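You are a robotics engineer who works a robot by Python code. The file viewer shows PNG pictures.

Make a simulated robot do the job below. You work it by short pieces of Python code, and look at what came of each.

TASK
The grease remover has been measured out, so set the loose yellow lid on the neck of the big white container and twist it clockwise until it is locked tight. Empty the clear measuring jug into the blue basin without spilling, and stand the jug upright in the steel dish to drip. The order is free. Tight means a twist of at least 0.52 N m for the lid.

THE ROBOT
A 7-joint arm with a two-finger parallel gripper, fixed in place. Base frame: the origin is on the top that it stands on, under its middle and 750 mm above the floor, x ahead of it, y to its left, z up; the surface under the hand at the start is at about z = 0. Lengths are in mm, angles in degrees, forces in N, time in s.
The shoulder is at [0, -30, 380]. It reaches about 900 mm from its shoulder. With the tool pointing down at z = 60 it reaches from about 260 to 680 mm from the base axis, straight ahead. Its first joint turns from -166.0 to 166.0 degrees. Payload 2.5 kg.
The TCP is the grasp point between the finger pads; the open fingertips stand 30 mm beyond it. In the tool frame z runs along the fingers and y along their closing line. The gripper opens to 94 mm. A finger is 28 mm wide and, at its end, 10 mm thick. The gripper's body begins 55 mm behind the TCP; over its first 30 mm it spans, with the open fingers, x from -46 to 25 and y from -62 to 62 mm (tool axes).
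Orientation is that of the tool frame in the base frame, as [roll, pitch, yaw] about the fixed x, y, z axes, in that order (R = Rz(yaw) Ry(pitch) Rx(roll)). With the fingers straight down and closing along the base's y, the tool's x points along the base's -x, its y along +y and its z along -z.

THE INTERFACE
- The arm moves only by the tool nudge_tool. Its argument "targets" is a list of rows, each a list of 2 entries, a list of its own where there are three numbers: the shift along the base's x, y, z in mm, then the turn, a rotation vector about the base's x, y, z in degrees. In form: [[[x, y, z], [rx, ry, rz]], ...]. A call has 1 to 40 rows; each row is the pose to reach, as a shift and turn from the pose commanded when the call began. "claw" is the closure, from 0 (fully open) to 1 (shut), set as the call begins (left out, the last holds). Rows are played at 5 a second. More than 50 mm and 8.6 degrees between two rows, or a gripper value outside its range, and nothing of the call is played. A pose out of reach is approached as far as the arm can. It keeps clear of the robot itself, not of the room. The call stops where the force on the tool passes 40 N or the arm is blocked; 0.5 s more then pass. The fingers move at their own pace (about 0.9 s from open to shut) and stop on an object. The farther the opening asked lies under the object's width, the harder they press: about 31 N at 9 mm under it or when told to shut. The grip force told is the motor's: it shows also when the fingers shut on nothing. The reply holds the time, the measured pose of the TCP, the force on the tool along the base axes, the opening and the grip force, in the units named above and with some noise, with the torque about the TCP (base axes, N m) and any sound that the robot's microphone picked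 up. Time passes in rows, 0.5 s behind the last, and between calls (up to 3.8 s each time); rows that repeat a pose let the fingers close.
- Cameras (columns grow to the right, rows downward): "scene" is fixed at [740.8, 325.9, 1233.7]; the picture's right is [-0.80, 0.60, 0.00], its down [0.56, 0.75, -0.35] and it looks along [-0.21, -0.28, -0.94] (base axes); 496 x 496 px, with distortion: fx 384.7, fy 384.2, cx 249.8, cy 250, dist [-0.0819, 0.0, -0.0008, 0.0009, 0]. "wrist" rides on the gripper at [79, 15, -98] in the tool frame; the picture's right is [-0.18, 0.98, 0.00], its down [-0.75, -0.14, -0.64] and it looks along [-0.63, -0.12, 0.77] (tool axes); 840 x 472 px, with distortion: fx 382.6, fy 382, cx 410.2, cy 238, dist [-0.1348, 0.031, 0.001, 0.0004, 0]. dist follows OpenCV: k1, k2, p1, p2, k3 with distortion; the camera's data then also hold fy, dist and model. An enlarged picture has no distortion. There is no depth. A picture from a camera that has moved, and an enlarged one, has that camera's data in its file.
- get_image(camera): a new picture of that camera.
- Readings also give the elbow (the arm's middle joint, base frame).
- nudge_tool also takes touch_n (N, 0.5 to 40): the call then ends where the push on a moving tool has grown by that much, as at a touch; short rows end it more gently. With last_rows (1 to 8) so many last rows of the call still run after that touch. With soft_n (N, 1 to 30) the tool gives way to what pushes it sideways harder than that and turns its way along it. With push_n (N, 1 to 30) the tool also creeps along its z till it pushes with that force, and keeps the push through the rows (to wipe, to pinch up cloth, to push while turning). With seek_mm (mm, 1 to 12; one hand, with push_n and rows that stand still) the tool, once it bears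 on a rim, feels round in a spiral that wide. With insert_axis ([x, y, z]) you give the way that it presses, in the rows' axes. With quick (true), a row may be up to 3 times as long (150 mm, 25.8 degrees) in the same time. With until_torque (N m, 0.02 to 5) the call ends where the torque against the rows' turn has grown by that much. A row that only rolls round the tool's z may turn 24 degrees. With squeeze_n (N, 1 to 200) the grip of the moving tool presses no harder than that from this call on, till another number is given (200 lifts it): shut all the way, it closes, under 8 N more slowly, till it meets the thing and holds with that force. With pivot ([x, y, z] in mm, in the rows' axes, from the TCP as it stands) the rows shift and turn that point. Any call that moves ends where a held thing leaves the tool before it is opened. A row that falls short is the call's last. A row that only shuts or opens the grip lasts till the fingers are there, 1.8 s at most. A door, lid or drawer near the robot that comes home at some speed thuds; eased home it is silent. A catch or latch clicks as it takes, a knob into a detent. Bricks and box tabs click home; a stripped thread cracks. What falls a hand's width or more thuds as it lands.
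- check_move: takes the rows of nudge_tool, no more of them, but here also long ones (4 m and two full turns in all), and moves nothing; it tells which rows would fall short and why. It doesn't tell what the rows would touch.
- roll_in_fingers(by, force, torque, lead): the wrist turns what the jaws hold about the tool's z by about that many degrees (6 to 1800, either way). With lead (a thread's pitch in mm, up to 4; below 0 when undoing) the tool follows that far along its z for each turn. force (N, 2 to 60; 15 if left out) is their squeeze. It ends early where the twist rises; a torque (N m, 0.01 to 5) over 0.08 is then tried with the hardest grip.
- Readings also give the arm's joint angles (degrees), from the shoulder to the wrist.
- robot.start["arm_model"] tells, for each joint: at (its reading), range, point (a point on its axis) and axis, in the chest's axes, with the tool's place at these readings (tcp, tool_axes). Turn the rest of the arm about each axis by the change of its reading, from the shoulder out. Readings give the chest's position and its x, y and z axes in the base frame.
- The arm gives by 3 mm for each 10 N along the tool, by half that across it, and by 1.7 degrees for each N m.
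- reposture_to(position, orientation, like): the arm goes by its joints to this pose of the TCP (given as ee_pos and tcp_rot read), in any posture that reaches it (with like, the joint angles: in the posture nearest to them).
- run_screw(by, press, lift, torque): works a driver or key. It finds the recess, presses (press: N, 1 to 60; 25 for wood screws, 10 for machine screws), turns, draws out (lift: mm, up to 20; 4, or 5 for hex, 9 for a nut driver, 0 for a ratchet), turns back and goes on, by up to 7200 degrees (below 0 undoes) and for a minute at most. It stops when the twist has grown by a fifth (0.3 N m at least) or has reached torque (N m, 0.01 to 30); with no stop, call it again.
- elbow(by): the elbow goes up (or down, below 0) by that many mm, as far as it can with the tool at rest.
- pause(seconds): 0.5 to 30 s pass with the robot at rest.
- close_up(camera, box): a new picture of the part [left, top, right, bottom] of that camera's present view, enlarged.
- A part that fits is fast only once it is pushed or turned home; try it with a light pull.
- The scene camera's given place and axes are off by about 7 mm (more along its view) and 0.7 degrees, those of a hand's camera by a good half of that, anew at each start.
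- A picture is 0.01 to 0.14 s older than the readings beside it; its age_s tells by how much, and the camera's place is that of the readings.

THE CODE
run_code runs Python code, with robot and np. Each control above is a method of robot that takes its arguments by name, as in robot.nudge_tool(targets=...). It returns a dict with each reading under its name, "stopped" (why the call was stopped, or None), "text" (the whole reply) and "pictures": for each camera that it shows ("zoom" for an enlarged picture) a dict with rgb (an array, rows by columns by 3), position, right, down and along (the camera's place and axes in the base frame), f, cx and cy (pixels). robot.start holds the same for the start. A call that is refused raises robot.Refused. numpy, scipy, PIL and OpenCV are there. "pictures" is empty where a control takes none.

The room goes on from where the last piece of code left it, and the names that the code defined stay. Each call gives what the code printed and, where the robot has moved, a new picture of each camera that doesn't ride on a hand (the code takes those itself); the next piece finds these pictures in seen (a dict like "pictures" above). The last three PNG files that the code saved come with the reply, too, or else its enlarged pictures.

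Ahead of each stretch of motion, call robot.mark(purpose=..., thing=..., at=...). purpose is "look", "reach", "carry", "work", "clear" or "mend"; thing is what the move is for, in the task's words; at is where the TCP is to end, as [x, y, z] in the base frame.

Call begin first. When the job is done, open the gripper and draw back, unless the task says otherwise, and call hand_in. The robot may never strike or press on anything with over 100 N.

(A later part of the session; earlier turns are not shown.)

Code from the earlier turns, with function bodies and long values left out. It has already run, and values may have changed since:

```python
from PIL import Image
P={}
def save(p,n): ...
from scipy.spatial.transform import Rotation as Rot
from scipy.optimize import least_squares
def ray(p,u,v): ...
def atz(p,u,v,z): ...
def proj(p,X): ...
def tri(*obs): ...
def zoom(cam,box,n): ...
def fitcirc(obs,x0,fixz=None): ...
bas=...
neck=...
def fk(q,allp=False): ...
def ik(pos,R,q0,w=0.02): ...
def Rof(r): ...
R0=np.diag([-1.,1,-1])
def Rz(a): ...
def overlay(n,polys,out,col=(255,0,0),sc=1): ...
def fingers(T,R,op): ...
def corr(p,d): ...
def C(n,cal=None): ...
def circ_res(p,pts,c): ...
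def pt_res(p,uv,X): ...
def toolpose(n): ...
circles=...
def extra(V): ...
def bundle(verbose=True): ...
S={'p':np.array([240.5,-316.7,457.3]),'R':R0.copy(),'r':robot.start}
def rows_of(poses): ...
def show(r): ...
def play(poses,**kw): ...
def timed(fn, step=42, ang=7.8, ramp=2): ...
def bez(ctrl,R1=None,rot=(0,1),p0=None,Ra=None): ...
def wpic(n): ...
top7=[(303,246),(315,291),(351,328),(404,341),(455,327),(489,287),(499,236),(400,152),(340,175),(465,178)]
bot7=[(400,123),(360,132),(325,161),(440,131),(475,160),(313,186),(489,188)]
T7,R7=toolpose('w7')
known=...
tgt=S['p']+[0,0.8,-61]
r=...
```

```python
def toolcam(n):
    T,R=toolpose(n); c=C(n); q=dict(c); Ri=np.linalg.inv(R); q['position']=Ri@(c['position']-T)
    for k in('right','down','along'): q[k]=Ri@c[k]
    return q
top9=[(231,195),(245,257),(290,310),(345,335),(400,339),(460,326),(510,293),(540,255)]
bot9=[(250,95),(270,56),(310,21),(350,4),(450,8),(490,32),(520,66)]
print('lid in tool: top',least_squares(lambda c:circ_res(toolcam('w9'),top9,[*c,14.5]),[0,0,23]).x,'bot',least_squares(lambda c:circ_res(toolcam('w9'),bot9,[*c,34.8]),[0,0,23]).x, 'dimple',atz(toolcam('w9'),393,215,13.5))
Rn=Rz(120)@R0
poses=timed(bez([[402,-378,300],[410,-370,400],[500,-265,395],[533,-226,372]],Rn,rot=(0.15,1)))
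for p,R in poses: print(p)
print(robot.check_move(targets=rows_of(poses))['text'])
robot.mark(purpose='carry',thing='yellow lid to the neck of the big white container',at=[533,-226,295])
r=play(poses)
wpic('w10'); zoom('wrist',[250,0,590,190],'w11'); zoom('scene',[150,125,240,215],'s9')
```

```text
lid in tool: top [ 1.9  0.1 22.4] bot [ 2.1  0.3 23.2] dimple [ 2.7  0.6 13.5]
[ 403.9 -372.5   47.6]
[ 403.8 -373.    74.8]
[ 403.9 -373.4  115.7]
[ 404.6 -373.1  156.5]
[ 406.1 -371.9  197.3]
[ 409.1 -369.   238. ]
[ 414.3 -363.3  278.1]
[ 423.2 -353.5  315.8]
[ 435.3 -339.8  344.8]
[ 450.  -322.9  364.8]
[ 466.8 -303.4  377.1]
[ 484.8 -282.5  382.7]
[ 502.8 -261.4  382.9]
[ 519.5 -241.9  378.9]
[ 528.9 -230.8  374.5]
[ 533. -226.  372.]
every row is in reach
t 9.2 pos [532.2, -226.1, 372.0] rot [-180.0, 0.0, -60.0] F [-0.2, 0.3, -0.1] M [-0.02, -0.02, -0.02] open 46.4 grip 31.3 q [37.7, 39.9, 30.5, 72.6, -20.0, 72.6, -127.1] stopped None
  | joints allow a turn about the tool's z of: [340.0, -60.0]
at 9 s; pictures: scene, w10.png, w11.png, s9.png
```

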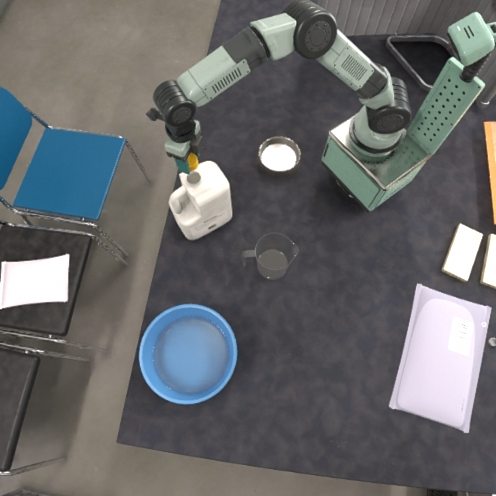

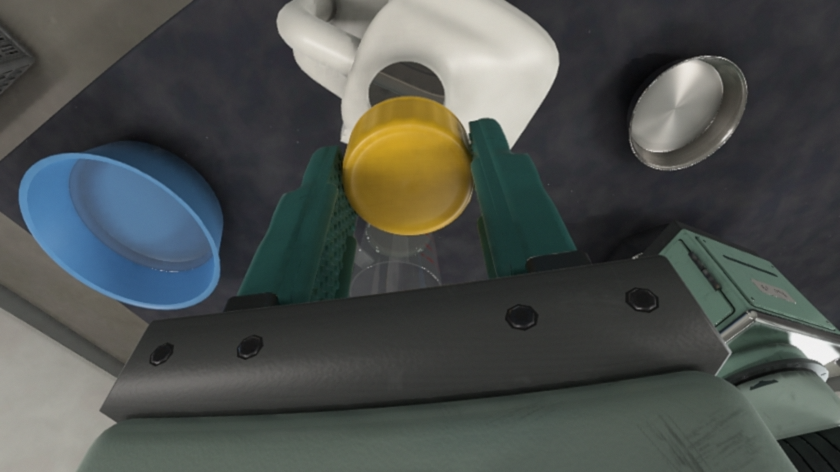

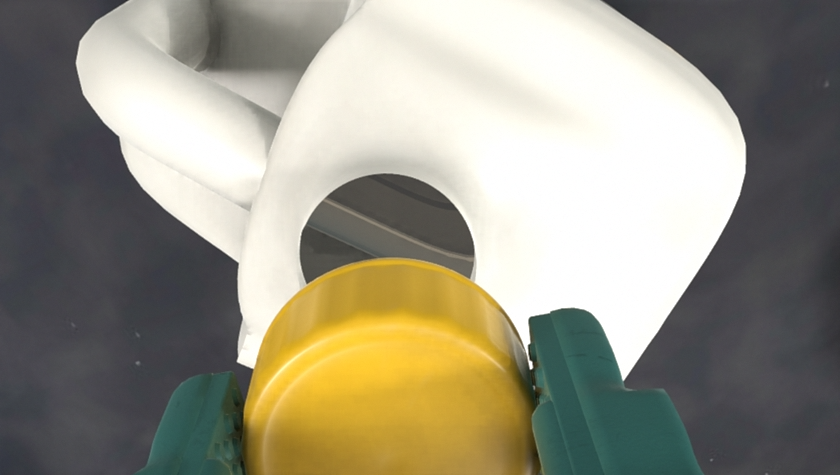

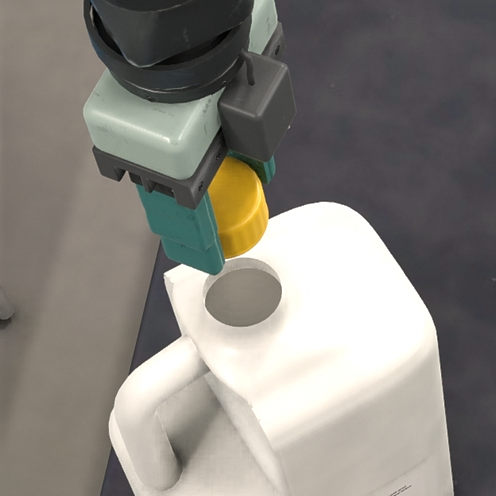

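```python
zoom('wrist',[0,125,250,325],'w12'); zoom('wrist',[600,40,780,185],'w13'); zoom('scene',[165,138,220,193],'s10')
```

```text
at 9 s; pictures: w12.png, w13.png, s10.png
```

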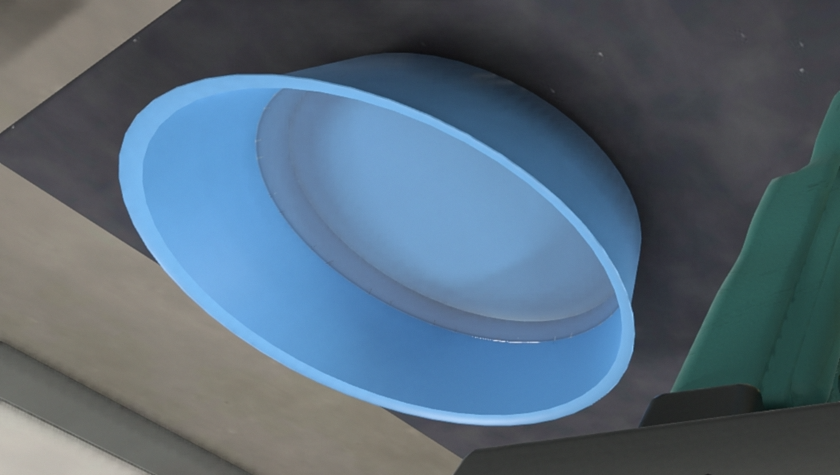

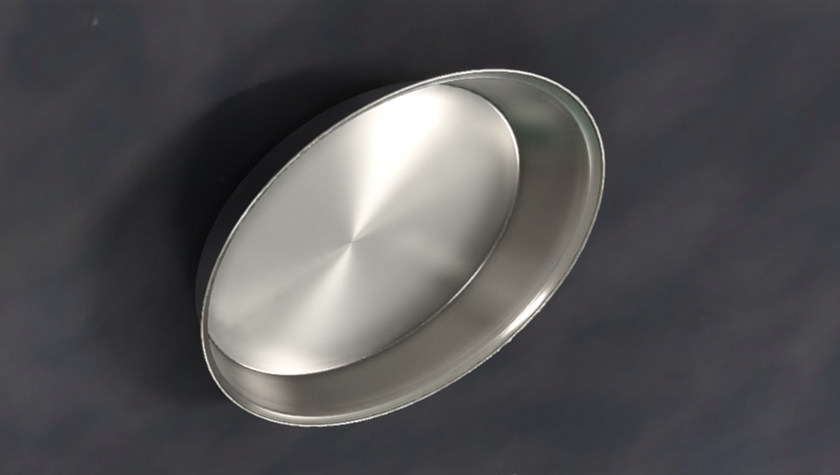

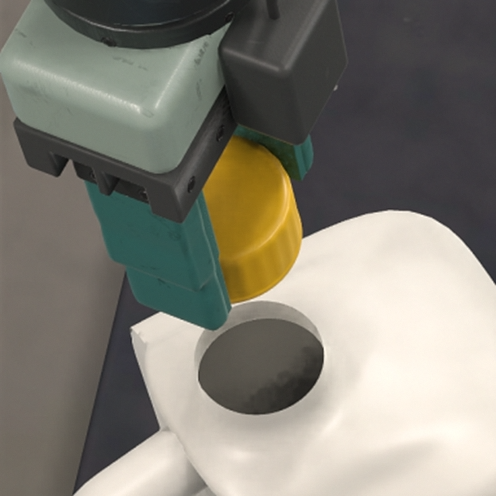

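```python
neckW=[(300,255),(306,222),(325,197),(355,178),(388,173),(420,180),(450,199),(468,226),(475,256)]
neckS10=[(194,360),(204,330),(232,307),(262,301),(293,308),(316,329),(324,356),(314,386),(288,408),(255,415),(222,406),(201,386)]
circles['neck']=([533,-226,21,268],[('s5',neck),('s10',neckS10),('w11',neckW)],0.5)
basW=[(119,170),(135,116),(180,86),(240,74),(300,77),(400,102),(500,153),(580,222),(625,290),(634,345),(615,388),(565,416),(500,425),(420,418),(330,388),(240,337),(170,275),(132,220)]
circles['basin']=([825,140,140,110],[('s4',bas),('w12',basW)],1.5)
dishW=[(201,335),(220,255),(270,182),(340,122),(420,83),(495,69),(560,85),(597,130),(604,190),(575,265),(510,340),(430,396),(370,418),(310,426),(250,413),(213,378)]
circles['dish'][1].append(('w13',dishW))
circles['dishfloor']=([180,-250,65,2],[('w13',[(215,345),(250,368),(290,375),(350,363),(410,333),(470,281),(505,225),(519,170),(505,120),(475,93)]),('s3',[(133,255),(150,213),(185,185),(235,174),(290,190),(322,220),(336,262)])],1.0)
circles['held']=([533,-228,23.3,337],[('w11',[(250,385),(268,330),(305,288),(350,264),(392,257),(440,266),(480,288),(515,328)]),('s10',[(232,303),(255,298),(277,285),(293,267),(302,243)])],0.5)
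T11,R11=toolpose('w11')
def extra(V): return [V['jb'][3]-1,V['lidb'][3],*((V['lid'][:2]-V['lidb'][:2])/.3),*((V['rim'][:2]-V['jb'][:2])/.7),(V['held'][2]-23.2)/.2,*((V['dish'][:2]-V['dishfloor'][:2])/.7)]
V=bundle()
print('tool',T11,'held lid in tool',np.linalg.inv(R11)@(V['held'][[0,1,3]]-T11))
print('handle root',tri((C('w11'),268,165),(C('s10'),172,432)))
print('corner',tri((C('w11'),238,361),(C('s9'),252,402)))
```

```text
known w5 [-0.1 -0.3]
known w5 [0.4 0.4]
known w5 [-0.1 -0.1]
known w5 [-0.2  0.4]
known s7 [-0.7  0.2]
known s7 [ 0.8 -0.8]
known w7 [ 0.1 -0.4]
known w7 [0.6 0.2]
known w7 [-0.3 -0.1]
known w7 [-0.1  0. ]
spout s2 [-0.2  0. ]
spout w1 [ 0.1 -0.1]
htip s2 [-0.8 -0.1]
htip w1 [ 0.5 -0.6]
rim s2 rms 0.29
rim w1 rms 0.41
lid w2 rms 0.40
lid s5 rms 0.37
lid w7 rms 0.31
lidb w2 rms 0.21
lidb w7 rms 0.18
jb s2 rms 0.48
jb w1 rms 0.34
dish s3 rms 0.49
dish w3 rms 0.46
dish w13 rms 0.30
neck s5 rms 0.14
neck s10 rms 0.14
neck w11 rms 0.29
basin s4 rms 1.00
basin w12 rms 0.53
dishfloor w13 rms 0.33
dishfloor s3 rms 0.44
held w11 rms 0.26
held s10 rms 0.13
{'w': [1.4, 8.08, 7.12, 0.11, -0.25, 0.17], 's': [0.24, -3.86, 5.69, -0.66, -0.2, 0.0]}
{'spout': array([391.6,  96.3, 148.4]), 'htip': array([531.5,   9. ,  29.5]), 'rim': array([452.1,  58.8,  58.9, 145. ]), 'lid': array([ 402.7, -373.9,   23. ,   19.8]), 'lidb': array([ 402.6, -373.9,   23.9,   -0.2]), 'jb': array([452.1,  58.9,  49.4,   1.1]), 'dish': array([ 179.9, -251. ,   74.4,   41.5]), 'neck': array([ 533. , -224.7,   20.8,  270.4]), 'basin': array([828.8, 141.3, 141.3,  97.6]), 'dishfloor': array([ 179.7, -251.1,   63. ,   11.9]), 'held': array([ 532.2, -227.3,   23.3,  337. ])}
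tool [ 531.2 -225.6  371.7] held lid in tool [ 1.9 -0.  34.8]
handle root (array([ 565.9, -231.4,  248. ]), [0.6, 0.6])
corner (array([ 561.1, -179.7,  248. ]), [0.0, 0.0])
at 9 s; pictures: none, as the robot has not moved
```

```python
tgt=S['p']+[0.8,2.6,-52]
r=play(timed(bez([tgt]),step=22))
zoom('wrist',[310,60,510,173],'w14'); zoom('scene',[165,145,220,200],'s11')
print(toolpose('w14')[0])
def ring(c,r=None,z=None):
    th=np.linspace(0,2*np.pi,73); r=c[2] if r is None else r; z=c[3] if z is None else z
    return np.c_[c[0]+r*np.cos(th),c[1]+r*np.sin(th),np.full(73,z)]
T,R=toolpose('w14'); L=T+R@[1.9,0,34.8]; print('lid bottom',L)
P['tmp']=C('w14'); overlay('tmp',[ring(V['neck']),ring(L,23.3,L[2])],'o1')
```

```text
t 10.6 pos [533.3, -223.5, 320.1] rot [-180.0, 0.0, -60.1] F [-1.1, 1.2, -0.2] M [0.02, 0.04, -0.01] open 46.4 grip 31.2 q [37.4, 42.6, 29.3, 77.4, -21.4, 65.4, -125.5] stopped None
  | joints allow a turn about the tool's z of: [340.0, -60.0]
[ 531.2 -222.9  319.8]
lid bottom [ 532.1 -224.6  285. ]
at 11 s; pictures: scene, w14.png, s11.png, o1.png
```

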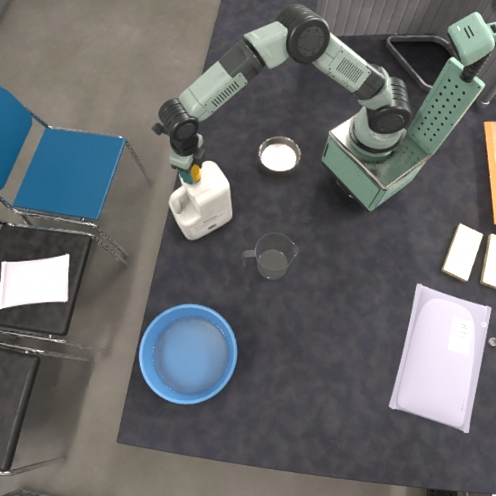

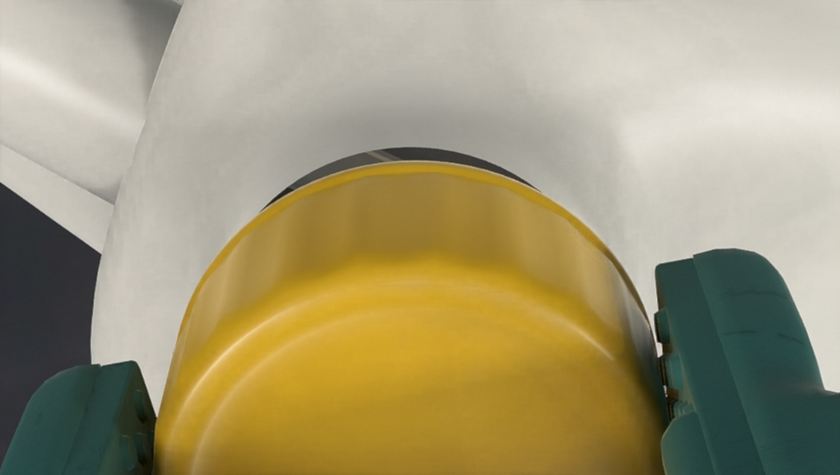

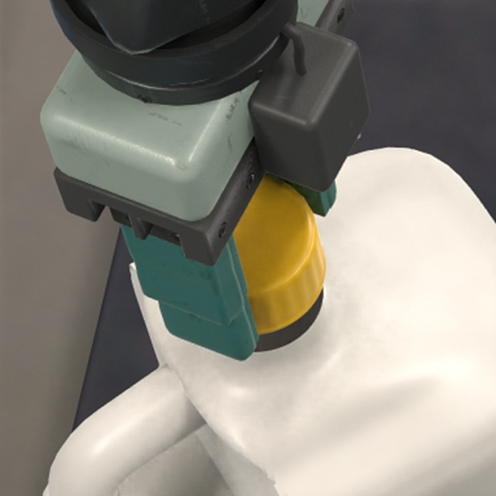

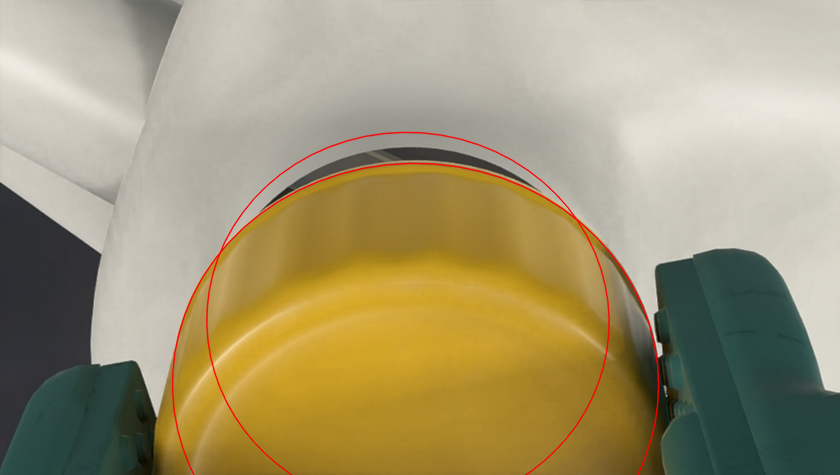

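```python
n14=[(262,210),(290,187),(330,163),(370,150),(410,147),(450,151),(495,165),(538,188)]
l14=[(185,315),(215,255),(260,213),(330,175),(410,161),(490,171),(560,205),(620,265)]
tc=toolcam('w14')
for rr in (20.4,20.8):
    print('neck in tool',least_squares(lambda c:circ_res(tc,n14,[*c,rr,49.4]),[0,0]).x)
print('lid in tool',least_squares(lambda c:circ_res(tc,l14,[*c,23.3,34.8]),[0,0]).x)
print('scene lid',least_squares(lambda c:circ_res(C('s11'),[(258,333),(280,328),(300,317),(317,298),(326,272)],[*c,23.3,285]),[532,-224]).x)
print('scene neck',least_squares(lambda c:circ_res(C('s11'),[(258,351),(285,346),(305,333),(318,315),(324,295)],[*c,20.8,270.4]),[532,-224]).x)
```

```text
neck in tool [ 1.3 -0.5]
neck in tool [ 0.9 -0.5]
lid in tool [2.  0.1]
scene lid [ 532.3 -225.3]
scene neck [ 532.7 -224.9]
at 11 s; pictures: none, as the robot has not moved
```

```python
p0=S['p'].copy(); Rn=S['R'].copy()
poses=[(p0+[0.3,0.8,-d],Rn) for d in (5,10,13,16,18,20,22,24,26,28,30,32,34)]
r=play(poses,touch_n=4)
zoom('wrist',[250,60,570,240],'w15'); zoom('scene',[165,145,220,200],'s12')
```

```text
t 12.3 pos [533.8, -224.1, 301.7] rot [-180.0, 0.0, -60.1] F [1.1, -0.5, 0.3] M [-0.02, 0.05, -0.01] open 46.4 grip 31.0 q [37.1, 43.6, 28.9, 78.6, -21.9, 63.3, -125.0] stopped stopped in row 6: the force on the tool changed by as much as was asked; the commanded pose now lies on the row's line, as far along as the tool got
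  | joints allow a turn about the tool's z of: [340.0, -60.0]
  | stopped in row 6: the force on the tool changed by as much as was asked; the commanded pose now lies on the row's line, as far along as the tool got
at 12 s; pictures: scene, w15.png, s12.png
```

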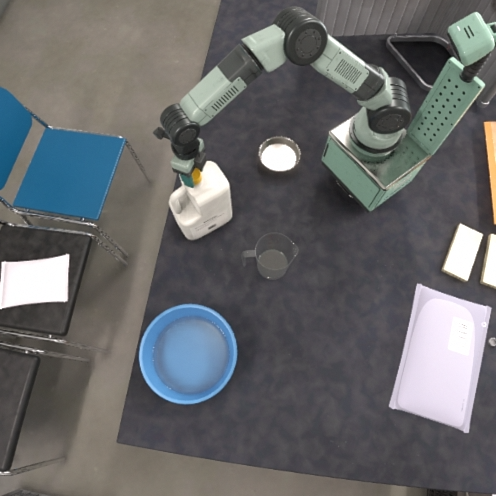

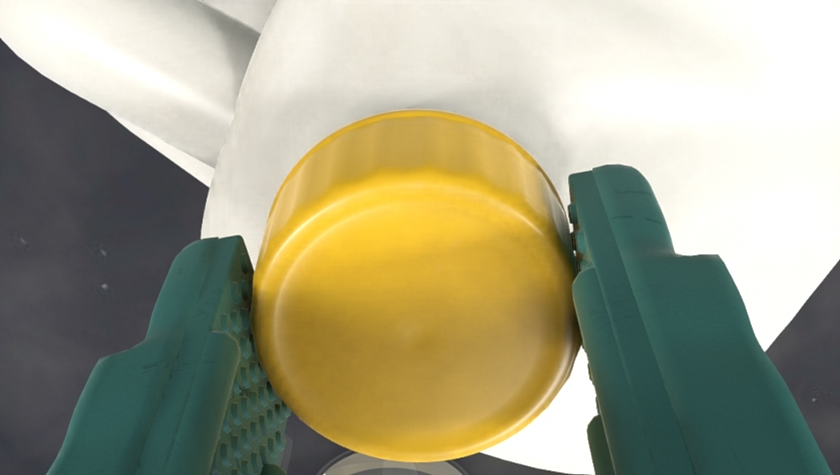

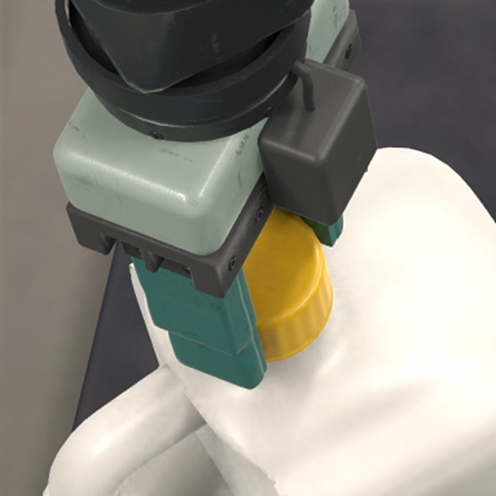

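```python
tc=toolcam('w15')
print('lid bottom in tool',least_squares(lambda c:circ_res(tc,[(272,205),(300,163),(350,124),(420,109),(480,122),(530,158),(558,200)],[*c,23.3,34.8]),[0,0]).x,'dimple',atz(tc,409,334,13.5))
piv=(S['R']@[1.9,0,0]).round(2).tolist()
rows=[[[0,0,0],[0,0,-8.0*(i+1)]] for i in range(40)]
print(robot.check_move(targets=rows)['text'])
robot.mark(purpose='work',thing='yellow lid, twist clockwise until tight',at=[533,-224,297])
r=robot.nudge_tool(targets=rows,pivot=piv,push_n=8,until_torque=0.3); show(r)
wpic('w16'); zoom('scene',[150,135,260,245],'s13')
```

```text
lid bottom in tool [ 1.9 -0. ] dimple [ 2.8 -0.8 13.5]
every row is in reach
t 19.4 pos [533.1, -226.5, 298.5] rot [-179.9, -0.1, 48.1] F [0.6, -0.3, 0.2] M [0.01, -0.02, -0.38] open 46.0 grip 30.4 q [2.6, 44.1, -29.7, 78.5, 22.8, 63.2, 96.3] stopped stopped in row 33: the torque grew by the amount asked; the commanded pose is now the measured one
  | joints allow a turn about the tool's z of: [90.0, -320.0]
  | stopped in row 33: the torque grew by the amount asked; the commanded pose is now the measured one
at 19 s; pictures: scene, w16.png, s13.png
```

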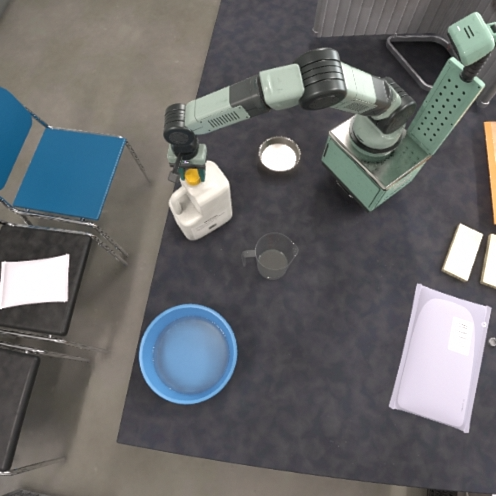

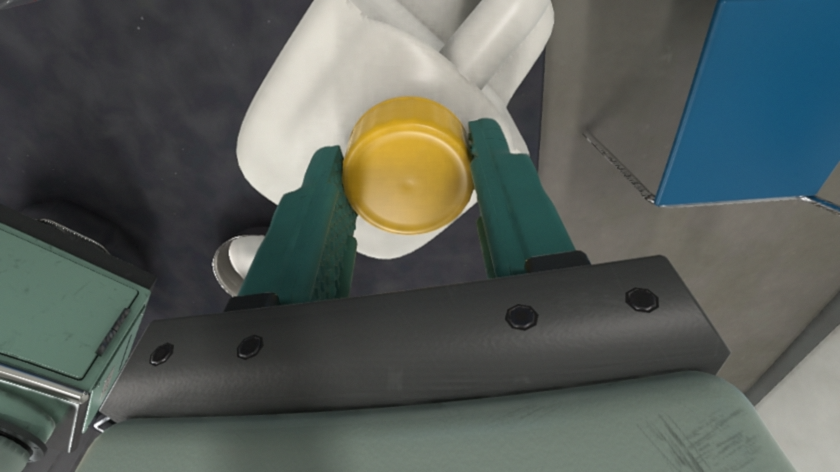

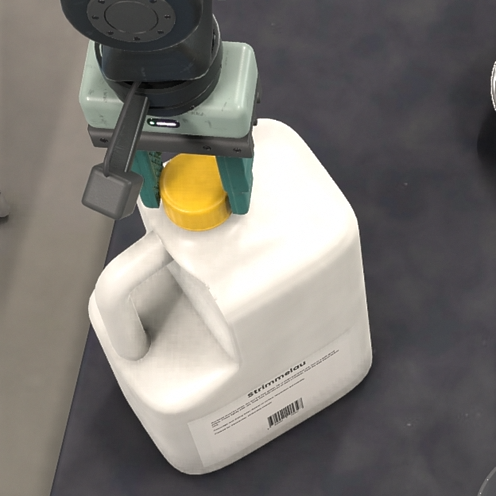

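```python
def contfeat(n,pts): return [atz(C(n),u,v,z) for u,v,z in pts]
print('before',contfeat('s1',[(196,298,248),(259,403,40)]),'now',contfeat('s13',[(210,289,248),(285,415,40)]))
S['p']=np.array(r['ee_pos']); S['R']=Rof(r)
piv=(S['R']@[1.9,0,0]).round(2).tolist()
rows=[[[0,0,0],[0,0,-1.5*(i+1)]] for i in range(8)]
r=robot.nudge_tool(targets=rows,pivot=piv,push_n=12,until_torque=1.2); show(r)
zoom('scene',[150,135,260,245],'s14')
```

```text
before [array([ 564.4, -166.8,  248. ]), array([ 540.3, -159.5,   40. ])] now [array([ 561. , -175.9,  248. ]), array([ 537.8, -159.5,   40. ])]
t 22.1 pos [535.2, -225.7, 299.4] rot [180.0, -0.2, 38.7] F [-1.1, 1.0, 12.1] M [0.04, 0.12, 0.81] open 46.0 grip 30.2 q [1.3, 44.6, -31.8, 78.5, 24.5, 63.6, 104.8] stopped None
  | joints allow a turn about the tool's z of: [80.0, -330.0]
at 22 s; pictures: scene, s14.png
```

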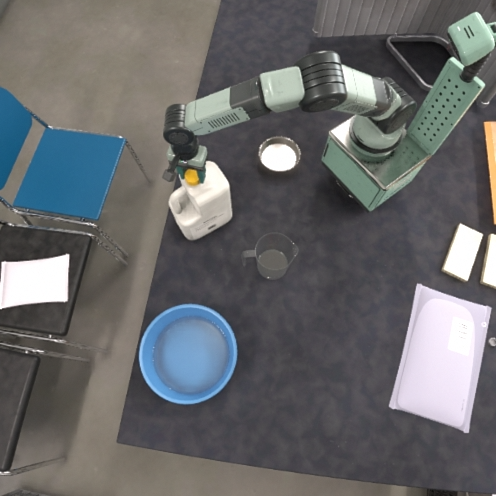

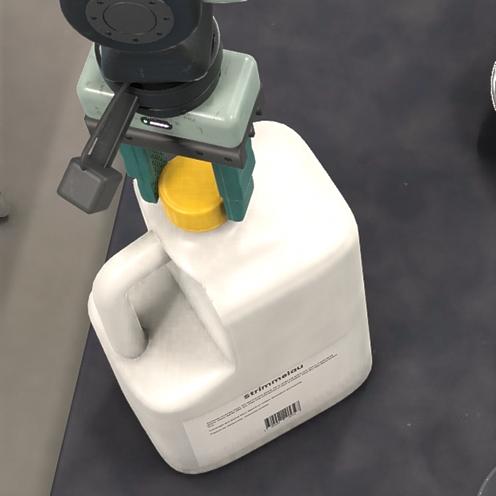

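```python
robot.mark(purpose='work',thing='yellow lid, light pull to check that it holds',at=[534,-226,300])
r=robot.nudge_tool(targets=[[[0,0,d],[0,0,0]] for d in (2,4,5.5)],touch_n=22); show(r)
zoom('wrist',[250,60,570,240],'w17'); zoom('scene',[165,150,220,205],'s15'); zoom('scene',[235,228,305,298],'s16')
tc=toolcam('w17')
```

```text
t 23.1 pos [535.1, -225.8, 299.4] rot [-179.9, 0.0, 37.9] F [2.3, 0.2, -0.1] M [0.01, 0.04, 0.4] open 46.0 grip 31.0 q [1.3, 44.7, -32.0, 78.5, 24.6, 63.7, 105.4] stopped None
  | joints allow a turn about the tool's z of: [80.0, -330.0]
at 23 s; pictures: scene, w17.png, s15.png, s16.png
```

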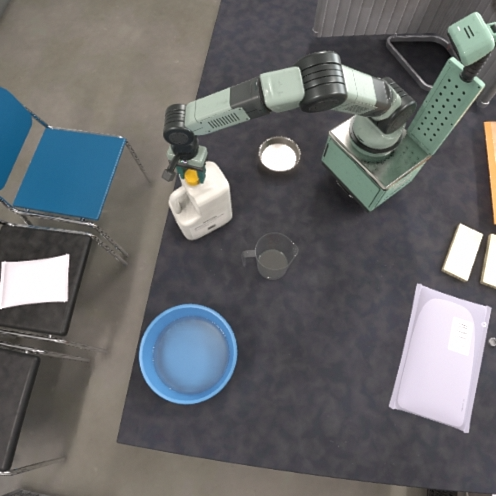

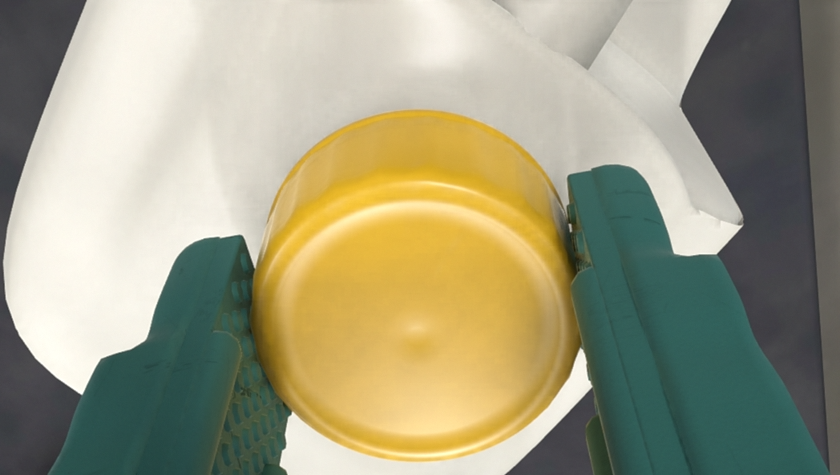

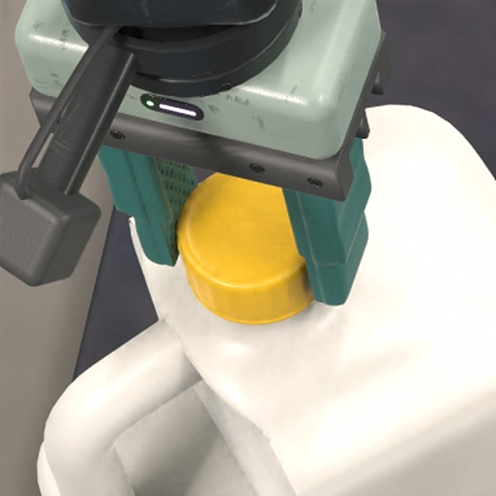

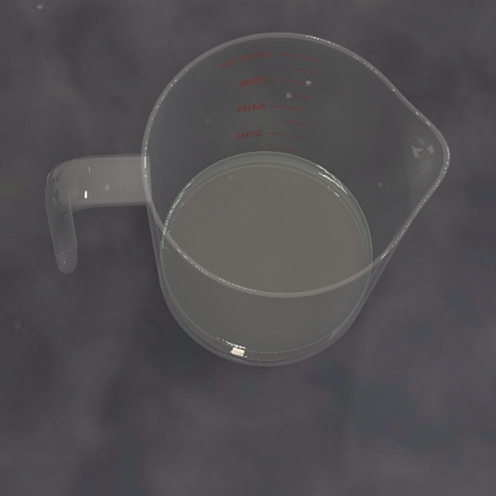

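```python
r=robot.nudge_tool(targets=[[[0,0,d],[0,0,0]] for d in (1.5,2.5)],touch_n=9); show(r)
J=V['rim'][:2].copy(); sdir=V['spout'][:2]-V['htip'][:2]; sdir/=np.linalg.norm(sdir); print(J,np.degrees(np.arctan2(sdir[1],sdir[0])))
s3=np.r_[sdir,0]; n3=np.cross([0,0,1],s3); J3=np.r_[J,0]
def inplane(n,u,v,off=0):
    o,d=ray(C(n),u,v); t=(off-(o-J3)@n3)/(d@n3); X=o+t*d-J3; return np.array([X@s3,X[2]])
def jf(X): X=np.array(X)-J3; return np.array([X@s3,X@n3,X[2]])
print('cams',jf(C('w1')['position']),jf(C('s16')['position']))
for uv in [(187,335),(215,365),(250,400),(275,423),(295,425),(320,405),(345,378)]: print(uv,inplane('w1',*uv))
for uv in [(147,156),(147,204),(80,158),(75,208),(55,166),(46,190)]: print(uv,jf(atz(C('s16'),*uv,135)),jf(atz(C('s16'),*uv,127)))
print(jf(V['spout']),jf(V['htip']))
im=Image.fromarray(P['w1']['rgb'].astype('uint8')).crop((150,290,400,460)).resize((1000,680),Image.BICUBIC)
a=np.clip((np.array(im).astype(float)-50)*3,0,255).astype('uint8'); Image.fromarray(a).save('o1.png')
im=Image.fromarray(P['s16']['rgb'].astype('uint8')).crop((20,130,190,300)).resize((850,850),Image.BICUBIC)
a=np.clip((np.array(im).astype(float)-60)*3,0,255).astype('uint8'); Image.fromarray(a).save('o2.png')
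```

```text
t 23.8 pos [534.3, -226.3, 299.7] rot [179.9, -0.1, 37.2] F [2.2, -2.9, -4.2] M [-0.08, -0.05, 0.03] open 46.0 grip 30.6 q [1.2, 44.6, -32.1, 78.8, 24.7, 63.5, 106.1] stopped None
  | joints allow a turn about the tool's z of: [80.0, -330.0]
[452.1  58.8] 148.0492504454364
cams [ 46.9 454.3 554.5] [-102.9 -373.9 1229.7]
(187, 335) [-94.4  29.3]
(215, 365) [-94.8  61.8]
(250, 400) [-94.5  97.5]
(275, 423) [-93.6 120.1]
(295, 425) [-87.8 129.8]
(320, 405) [-73.9 131.7]
(345, 378) [-58.3 130.4]
(147, 156) [-55.8  11.6 135. ] [-55.4  14.4 127. ]
(147, 204) [-57.7 -10.  135. ] [-57.4  -7.3 127. ]
(80, 158) [-84.4  13.1 135. ] [-84.3  16.  127. ]
(75, 208) [-88.3  -9.1 135. ] [-88.2  -6.5 127. ]
(55, 166) [-95.3  10.4 135. ] [-95.3  13.2 127. ]
(46, 190) [-100.   -0.  135.] [-100.     2.7  127. ]
[ 71.2   0.2 148.4] [-93.7   0.2  29.5]
at 24 s; pictures: scene, o1.png, o2.png
```

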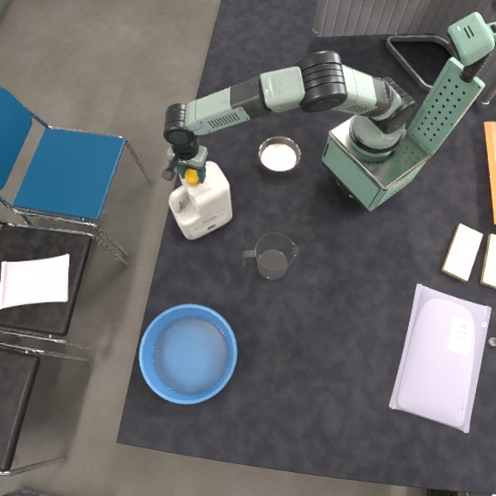

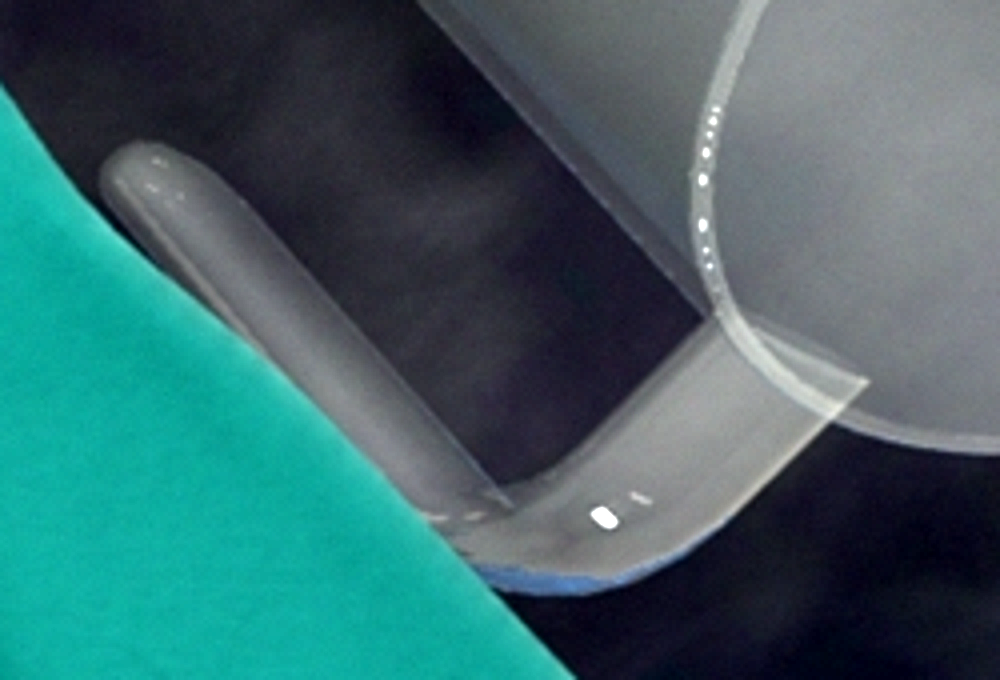

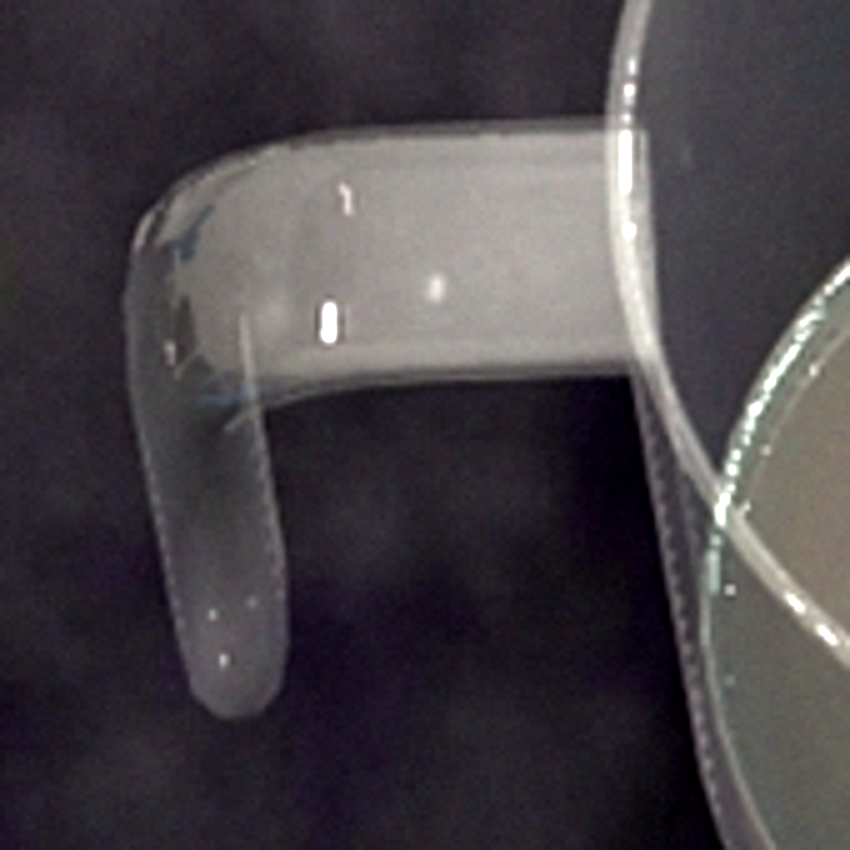

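```python
S['p']=np.array([534.4,-225.7,301.0]); S['R']=Rz(-142.8)@R0
lam=12.
def Ry(a): return Rot.from_euler('y',a,degrees=True).as_matrix()
# jug frame: x spout, z up, origin bottom centre
Rjt=Ry(lam)@np.diag([1.,-1,-1]); pjt=np.array([-90.,0,118]); LIP=np.array([71.,0,147])
def jugR(psi,th): return Rz(psi)@Ry(th)
def tool_from_jug(pt,local,psi,th):
    Rj=jugR(psi,th); return np.array(pt)+Rj@(pjt-local), Rj@Rjt
Pg,Rg=tool_from_jug(J3,np.zeros(3),148.05,0); print(Pg,Rot.from_matrix(Rg).as_euler('xyz',degrees=True))
B=V['basin'][:2]; SH=np.array([0,-30,380.]); u=(B-SH[:2]); DB=np.linalg.norm(u); u/=DB; PSI=180+np.degrees(np.arctan2(u[1],u[0])); print(DB,PSI)
q,e=ik(Pg,Rg,[0,50,0,90,0,30,30]); print(q,e)
seq=[(S['p']+[0,0,50],S['R']),(Pg-Rg[:,2]*90,Rg),(Pg,Rg),(Pg+[0,0,100],Rg)]
for th,d,z in [(15,-300,255),(35,-190,230),(50,-122,200),(60,-86,175),(68,-62,155),(75,-48,143),(85,-35,135),(95,-28,135),(108,-25,135)]:
    p,R=tool_from_jug(np.r_[B+u*d,z],LIP,PSI,th); seq.append((p,R))
    q,e=ik(p,R,q*[1,1,0,1,0,1,0]); print(th,p,'wrist dist %.0f'%np.linalg.norm(p-R[:,2]*205-SH),q,round(e,1))
seq+= [seq[7],seq[4],tool_from_jug([180,-251,100],np.zeros(3),PSI,0),tool_from_jug([180,-251,10],np.zeros(3),PSI,0)]
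print(ik(*seq[-1],[40,30,0,120,0,30,-40]))
print(robot.check_move(targets=rows_of(seq))['text'])
print('base corners',tri((C('s6'),93,219),(C('w10'),752,314)),[atz(C('s6'),a,b,245) for a,b in [(93,219),(272,397)]])
```

```text
[528.4  11.1 118. ] [180.   12.  148.1]
846.2979947405481 191.67622427336394
[-14.7  51.  -10.  100.3  -0.1  19.9  41. ] 0.006261892402144321
15 [694.6 113.6 268.7] wrist dist 620 [-11.9  52.6  -0.4  65.8   0.5  34.6  -0.3] 0.0
35 [788.2 132.9 298.6] wrist dist 657 [-11.7  61.5  -0.   49.8   0.   21.7  -0. ] 0.0
50 [832.4 142.  304.7] wrist dist 669 [-11.7  68.    0.   43.1  -0.    7.   -0. ] 0.0
60 [848.  145.2 299.9] wrist dist 671 [-11.7  71.7   0.   41.9  -0.   -5.6  -0. ] 0.0
68 [853.5 146.4 293.4] wrist dist 672 [-11.7  74.8   0.   41.6  -0.  -16.4   0. ] 0.0
75 [850.  145.7 291. ] wrist dist 668 [-11.7  76.1   0.   44.   -0.  -27.    0. ] 0.0
85 [836.5 142.9 292.9] wrist dist 660 [-11.7  77.1  -0.   48.3  -0.  -42.4   0. ] 0.0
95 [815.9 138.6 297.9] wrist dist 653 [-11.7  78.1  -0.   52.1  -0.  -57.2   0. ] 0.0
108 [782.6 131.7 297.1] wrist dist 649 [-11.7  81.2  -0.   54.1  -0.  -75.3   0. ] 0.0
(array([ 57. ,  38.2,  15.6, 139. ,  -9.6,  -2.8, -47.2]), np.float64(0.010933903357754769))
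every row is in reach
base corners (array([  96.7, -126.6,  229.8]), [0.2, 0.2]) [array([ 106.6, -119.6,  245. ]), array([102.8, 126.9, 245. ])]
at 24 s; pictures: scene
```

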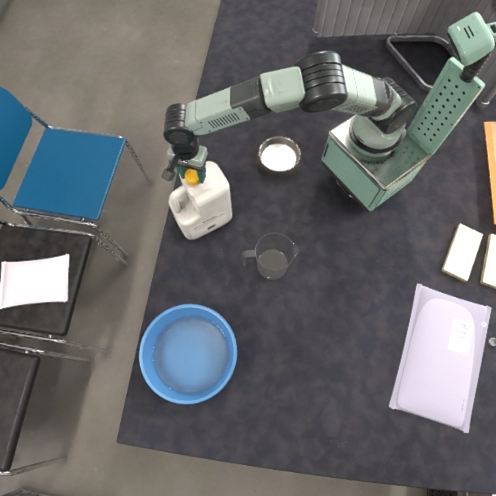

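```python
robot.mark(purpose='clear',thing='yellow lid',at=[534,-226,345])
r=play([(S['p'],S['R'])],claw=0.33)
pre=Pg-Rg[:,2]*75
poses=timed(bez([[534,-226,400],[540,-215,390],[520,30,420],pre-Rg[:,2]*110,pre],Rg,rot=(0.12,0.9)))
for p,R in poses: print(p,Rot.from_matrix(R).as_euler('xyz',degrees=True))
print(robot.check_move(targets=rows_of(poses))['text'])
```

```text
t 24.7 pos [534.3, -226.5, 299.5] rot [180.0, -0.1, 37.2] F [-0.5, 0.0, -0.2] M [-0.01, 0.01, 0.01] open 62.9 grip 0.0 q [1.2, 44.6, -32.1, 78.7, 24.8, 63.6, 106.1] stopped None
  | mean force: [0.34, -0.16, -0.31]
  | joints allow a turn about the tool's z of: [80.0, -330.0]
[ 534.4 -225.6  314.7] [180.    0.   37.2]
[ 534.5 -222.6  341.9] [180.    0.   37.2]
[ 534.5 -215.   358.9] [179.3   0.5  43.8]
[ 534.2 -204.2  369.4] [178.6   1.2  51.4]
[ 533.5 -189.4  376.9] [178.1   2.   59. ]
[ 532.2 -170.8  381.6] [177.6   2.8  66.5]
[ 530.5 -149.1  383.5] [177.2   3.7  74.1]
[ 528.3 -125.2  382.7] [177.    4.6  81.6]
[ 525.6 -100.2  378.9] [176.8   5.6  89.2]
[522.6 -75.1 372.2] [176.8   6.6  96.8]
[519.5 -51.1 362.2] [177.    7.5 104.4]
[516.3 -29.4 348.9] [177.2   8.5 112. ]
[513.4 -10.7 332.3] [177.6   9.3 119.7]
[511.    4.  312.4] [178.1  10.2 127.3]
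[509.4  14.4 289.4] [178.7  10.9 135. ]
[508.9  20.4 263.8] [179.5  11.6 142.7]
[510.2  22.3 232.1] [180.   12.  148.1]
[513.   20.8 204.8] [180.   12.  148.1]
[515.2  19.4 191.4] [180.   12.  148.1]
every row is in reach
at 25 s; pictures: scene
```

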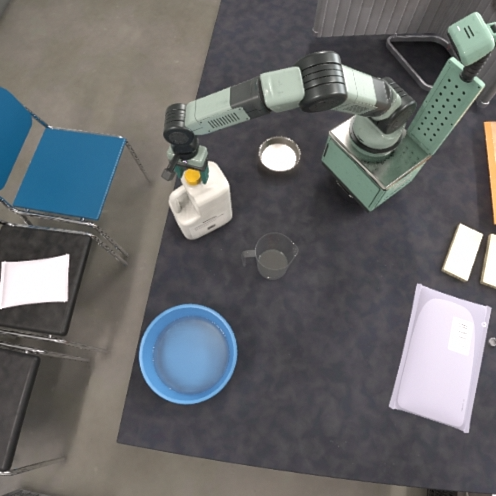

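```python
S['p']=np.array([534.3,-226.4,299.5])
poses=timed(bez([[534,-226,385],[540,-215,370],[520,30,390],pre-Rg[:,2]*100,pre],Rg,rot=(0.12,0.9)))
robot.mark(purpose='reach',thing='handle of the clear measuring jug',at=Pg.round().tolist())
r=play(poses)
wpic('w18'); zoom('wrist',[230,0,610,215],'w19'); zoom('scene',[150,150,310,310],'s17')
```

```text
t 28.9 pos [513.3, 20.8, 193.1] rot [-179.9, 11.7, 147.7] F [0.3, 0.0, 0.0] M [-0.01, 0.01, 0.0] open 62.9 grip 0.1 q [-16.0, 40.6, -9.8, 104.0, -3.1, 27.2, 43.9] stopped None
  | joints allow a turn about the tool's z of: [180.0, -260.0]
at 29 s; pictures: scene, w18.png, w19.png, s17.png
```

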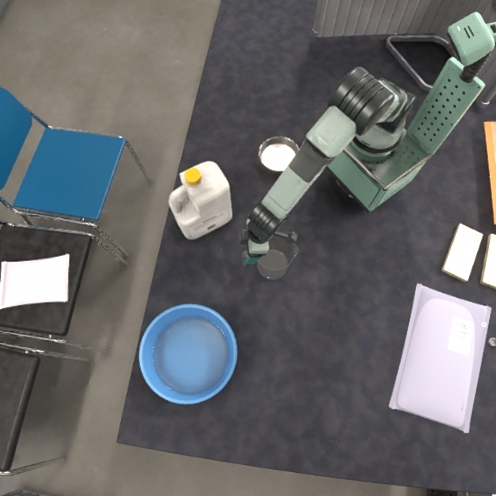

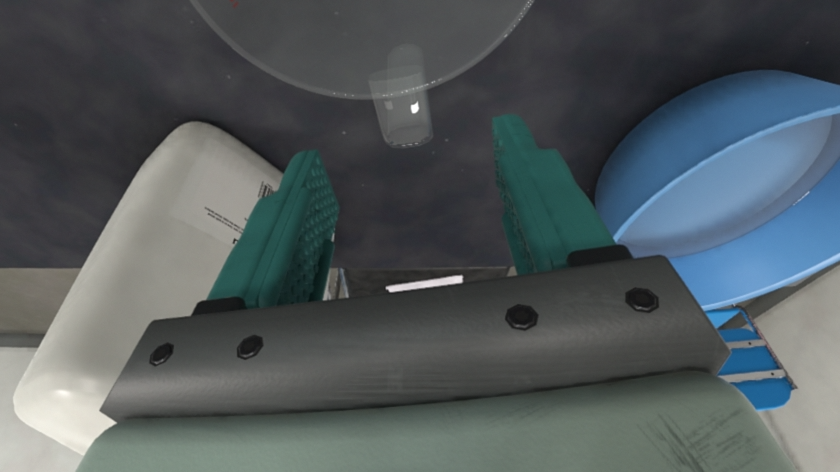

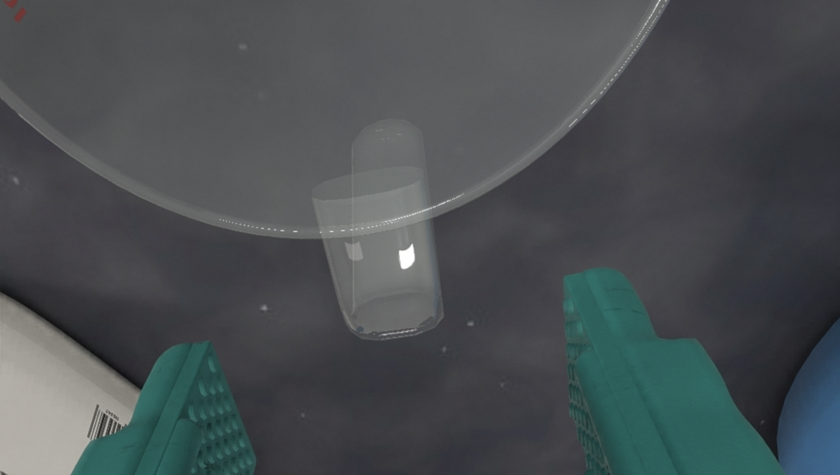

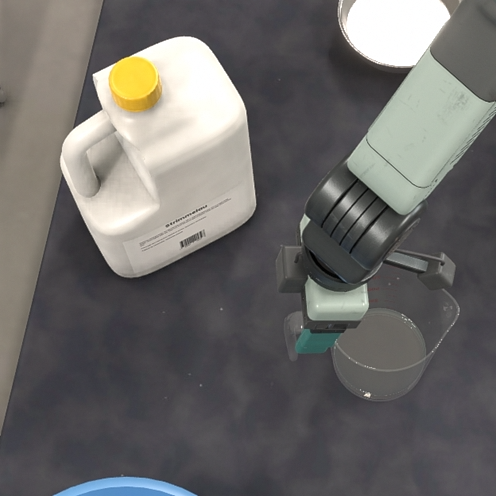

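```python
c=C('w19'); T,R=toolpose('w19'); print('tool in jug frame',jf(T),'cmd',jf(S['p']))
for uv in [(313,192),(422,173),(338,300),(440,285)]: print(uv,jf(atz(c,*uv,131)))
print('tip',jf(atz(c,388,128,29)),'edges',jf(atz(c,351,160,60)),jf(atz(c,425,148,60)))
rim19=[(0,98),(60,153),(130,196),(210,226),(300,239),(390,230),(480,198),(560,143),(620,82),(665,12)]
x=least_squares(lambda cc:circ_res(c,rim19,[*cc,145]),[452,58,59]).x; print(x,jf([x[0],x[1],145]))
def jw(a): return J3+np.array(a)@np.array([s3,n3,[0,0,1]])
hl=[[-57,0,131],[-85,0,131],[-94.5,0,121],[-94.5,0,28]]
P['tmp']=c; overlay('tmp',[ring(V['rim']),jw(np.array(hl)+[0,10,0]),jw(np.array(hl)-[0,10,0])]+fingers(Pg,Rg,21),'o1')
```

```text
tool in jug frame [-71.8  -1.8 194.3] cmd [-74.4  -0.  191.4]
(313, 192) [-56.8   9.6 131. ]
(422, 173) [-57.5 -12.  131. ]
(338, 300) [-81.9  11.  131. ]
(440, 285) [-83.  -11.7 131. ]
tip [-92.8  -0.9  29. ] edges [-85.6   9.2  60. ] [-86.7 -11.9  60. ]
[454.   61.2  59.8] [ -0.3  -3.1 145. ]
at 29 s; pictures: o1.png
```

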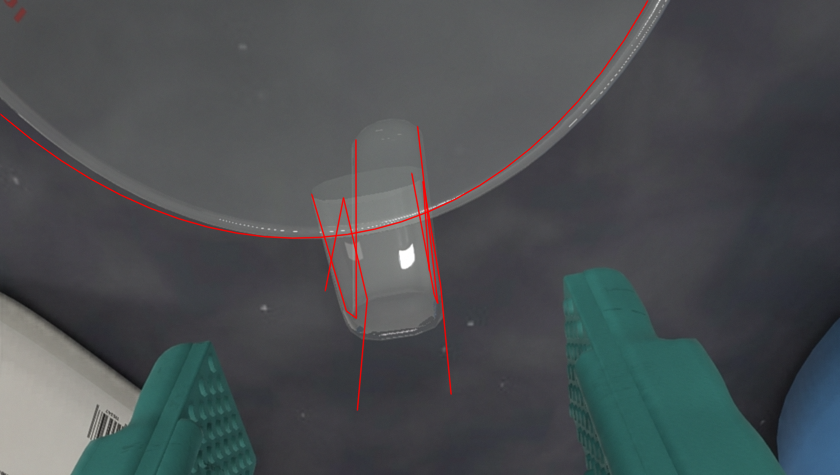

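```python
S['p']=jw([-72,-1,193.4]); S['R']=Rof(S['r'])
Pg2=jw([-90,0.2,118]); Rg2=jugR(147.3,0)@Rjt
r=play(timed(bez([Pg2],Rg2),step=25))
if not r['stopped']:
    r=play([(S['p'],S['R'])]*2,claw=1.0)
wpic('w20'); zoom('scene',[225,215,315,305],'s18')
```

```text
t 30.6 pos [528.0, 10.1, 118.8] rot [-179.8, 12.1, 147.7] F [-0.7, 0.1, 0.3] M [0.0, -0.01, 0.01] open 62.9 grip 0.0 q [-14.1, 50.8, -9.3, 100.4, -2.5, 20.1, 43.4] stopped None
  | joints allow a turn about the tool's z of: [180.0, -270.0]
t 31.7 pos [528.1, 10.1, 118.6] rot [179.8, 12.3, 147.2] F [0.4, 0.1, -0.2] M [-0.05, 0.03, -0.02] open 25.9 grip 30.9 q [-14.0, 50.8, -9.2, 100.5, -2.3, 19.8, 43.5] stopped None
  | mean force: [0.36, -0.18, 0.24]
  | joints allow a turn about the tool's z of: [180.0, -270.0]
at 32 s; pictures: scene, w20.png, s18.png
```

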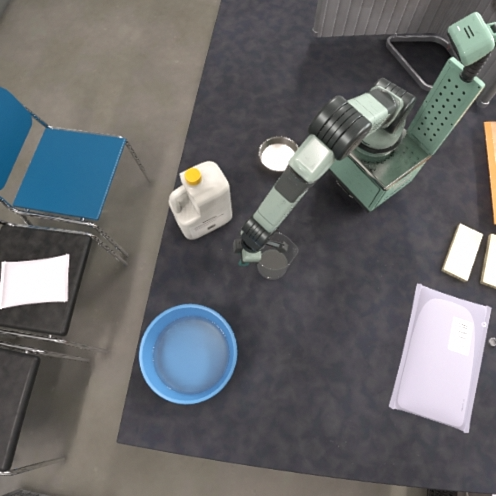

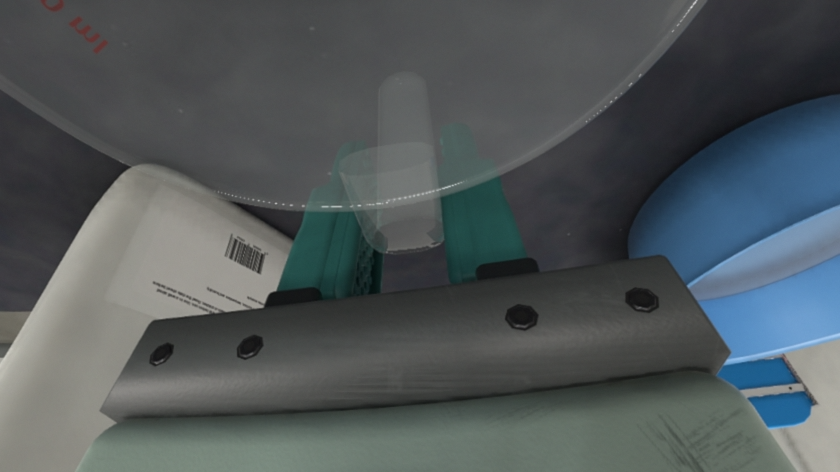

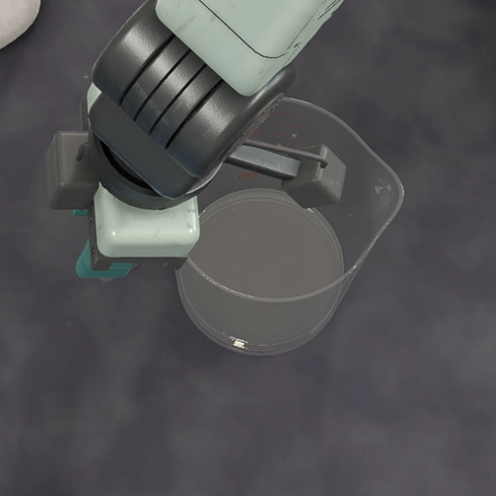

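```python
zoom('wrist',[280,110,540,300],'w21')
t4=toolcam('w4')
def aty(p,u,v,y):
    o,d=ray(p,u,v); return o+d*(y-o[1])/d[1]
print('right rib near',aty(t4,623,123,46),aty(t4,718,278,46),'far',aty(t4,617,208,46))
print('left rib near',aty(t4,215,193,-46),aty(t4,135,355,-46),'far',aty(t4,254,264,-46))
a=np.clip((P['w21']['rgb'].astype(float)-20)*2.2,0,255).astype('uint8'); Image.fromarray(a).resize((1680,950),Image.BICUBIC).save('o1.png')
```

```text
right rib near [13.1 46.   4.2] [ 11.8  46.  -42.1] far [-9.5 46.   4.8]
left rib near [ 12.6 -46.    4.4] [ 10.8 -46.  -41.5] far [-10.2 -46.    4.9]
at 32 s; pictures: w21.png, o1.png
```

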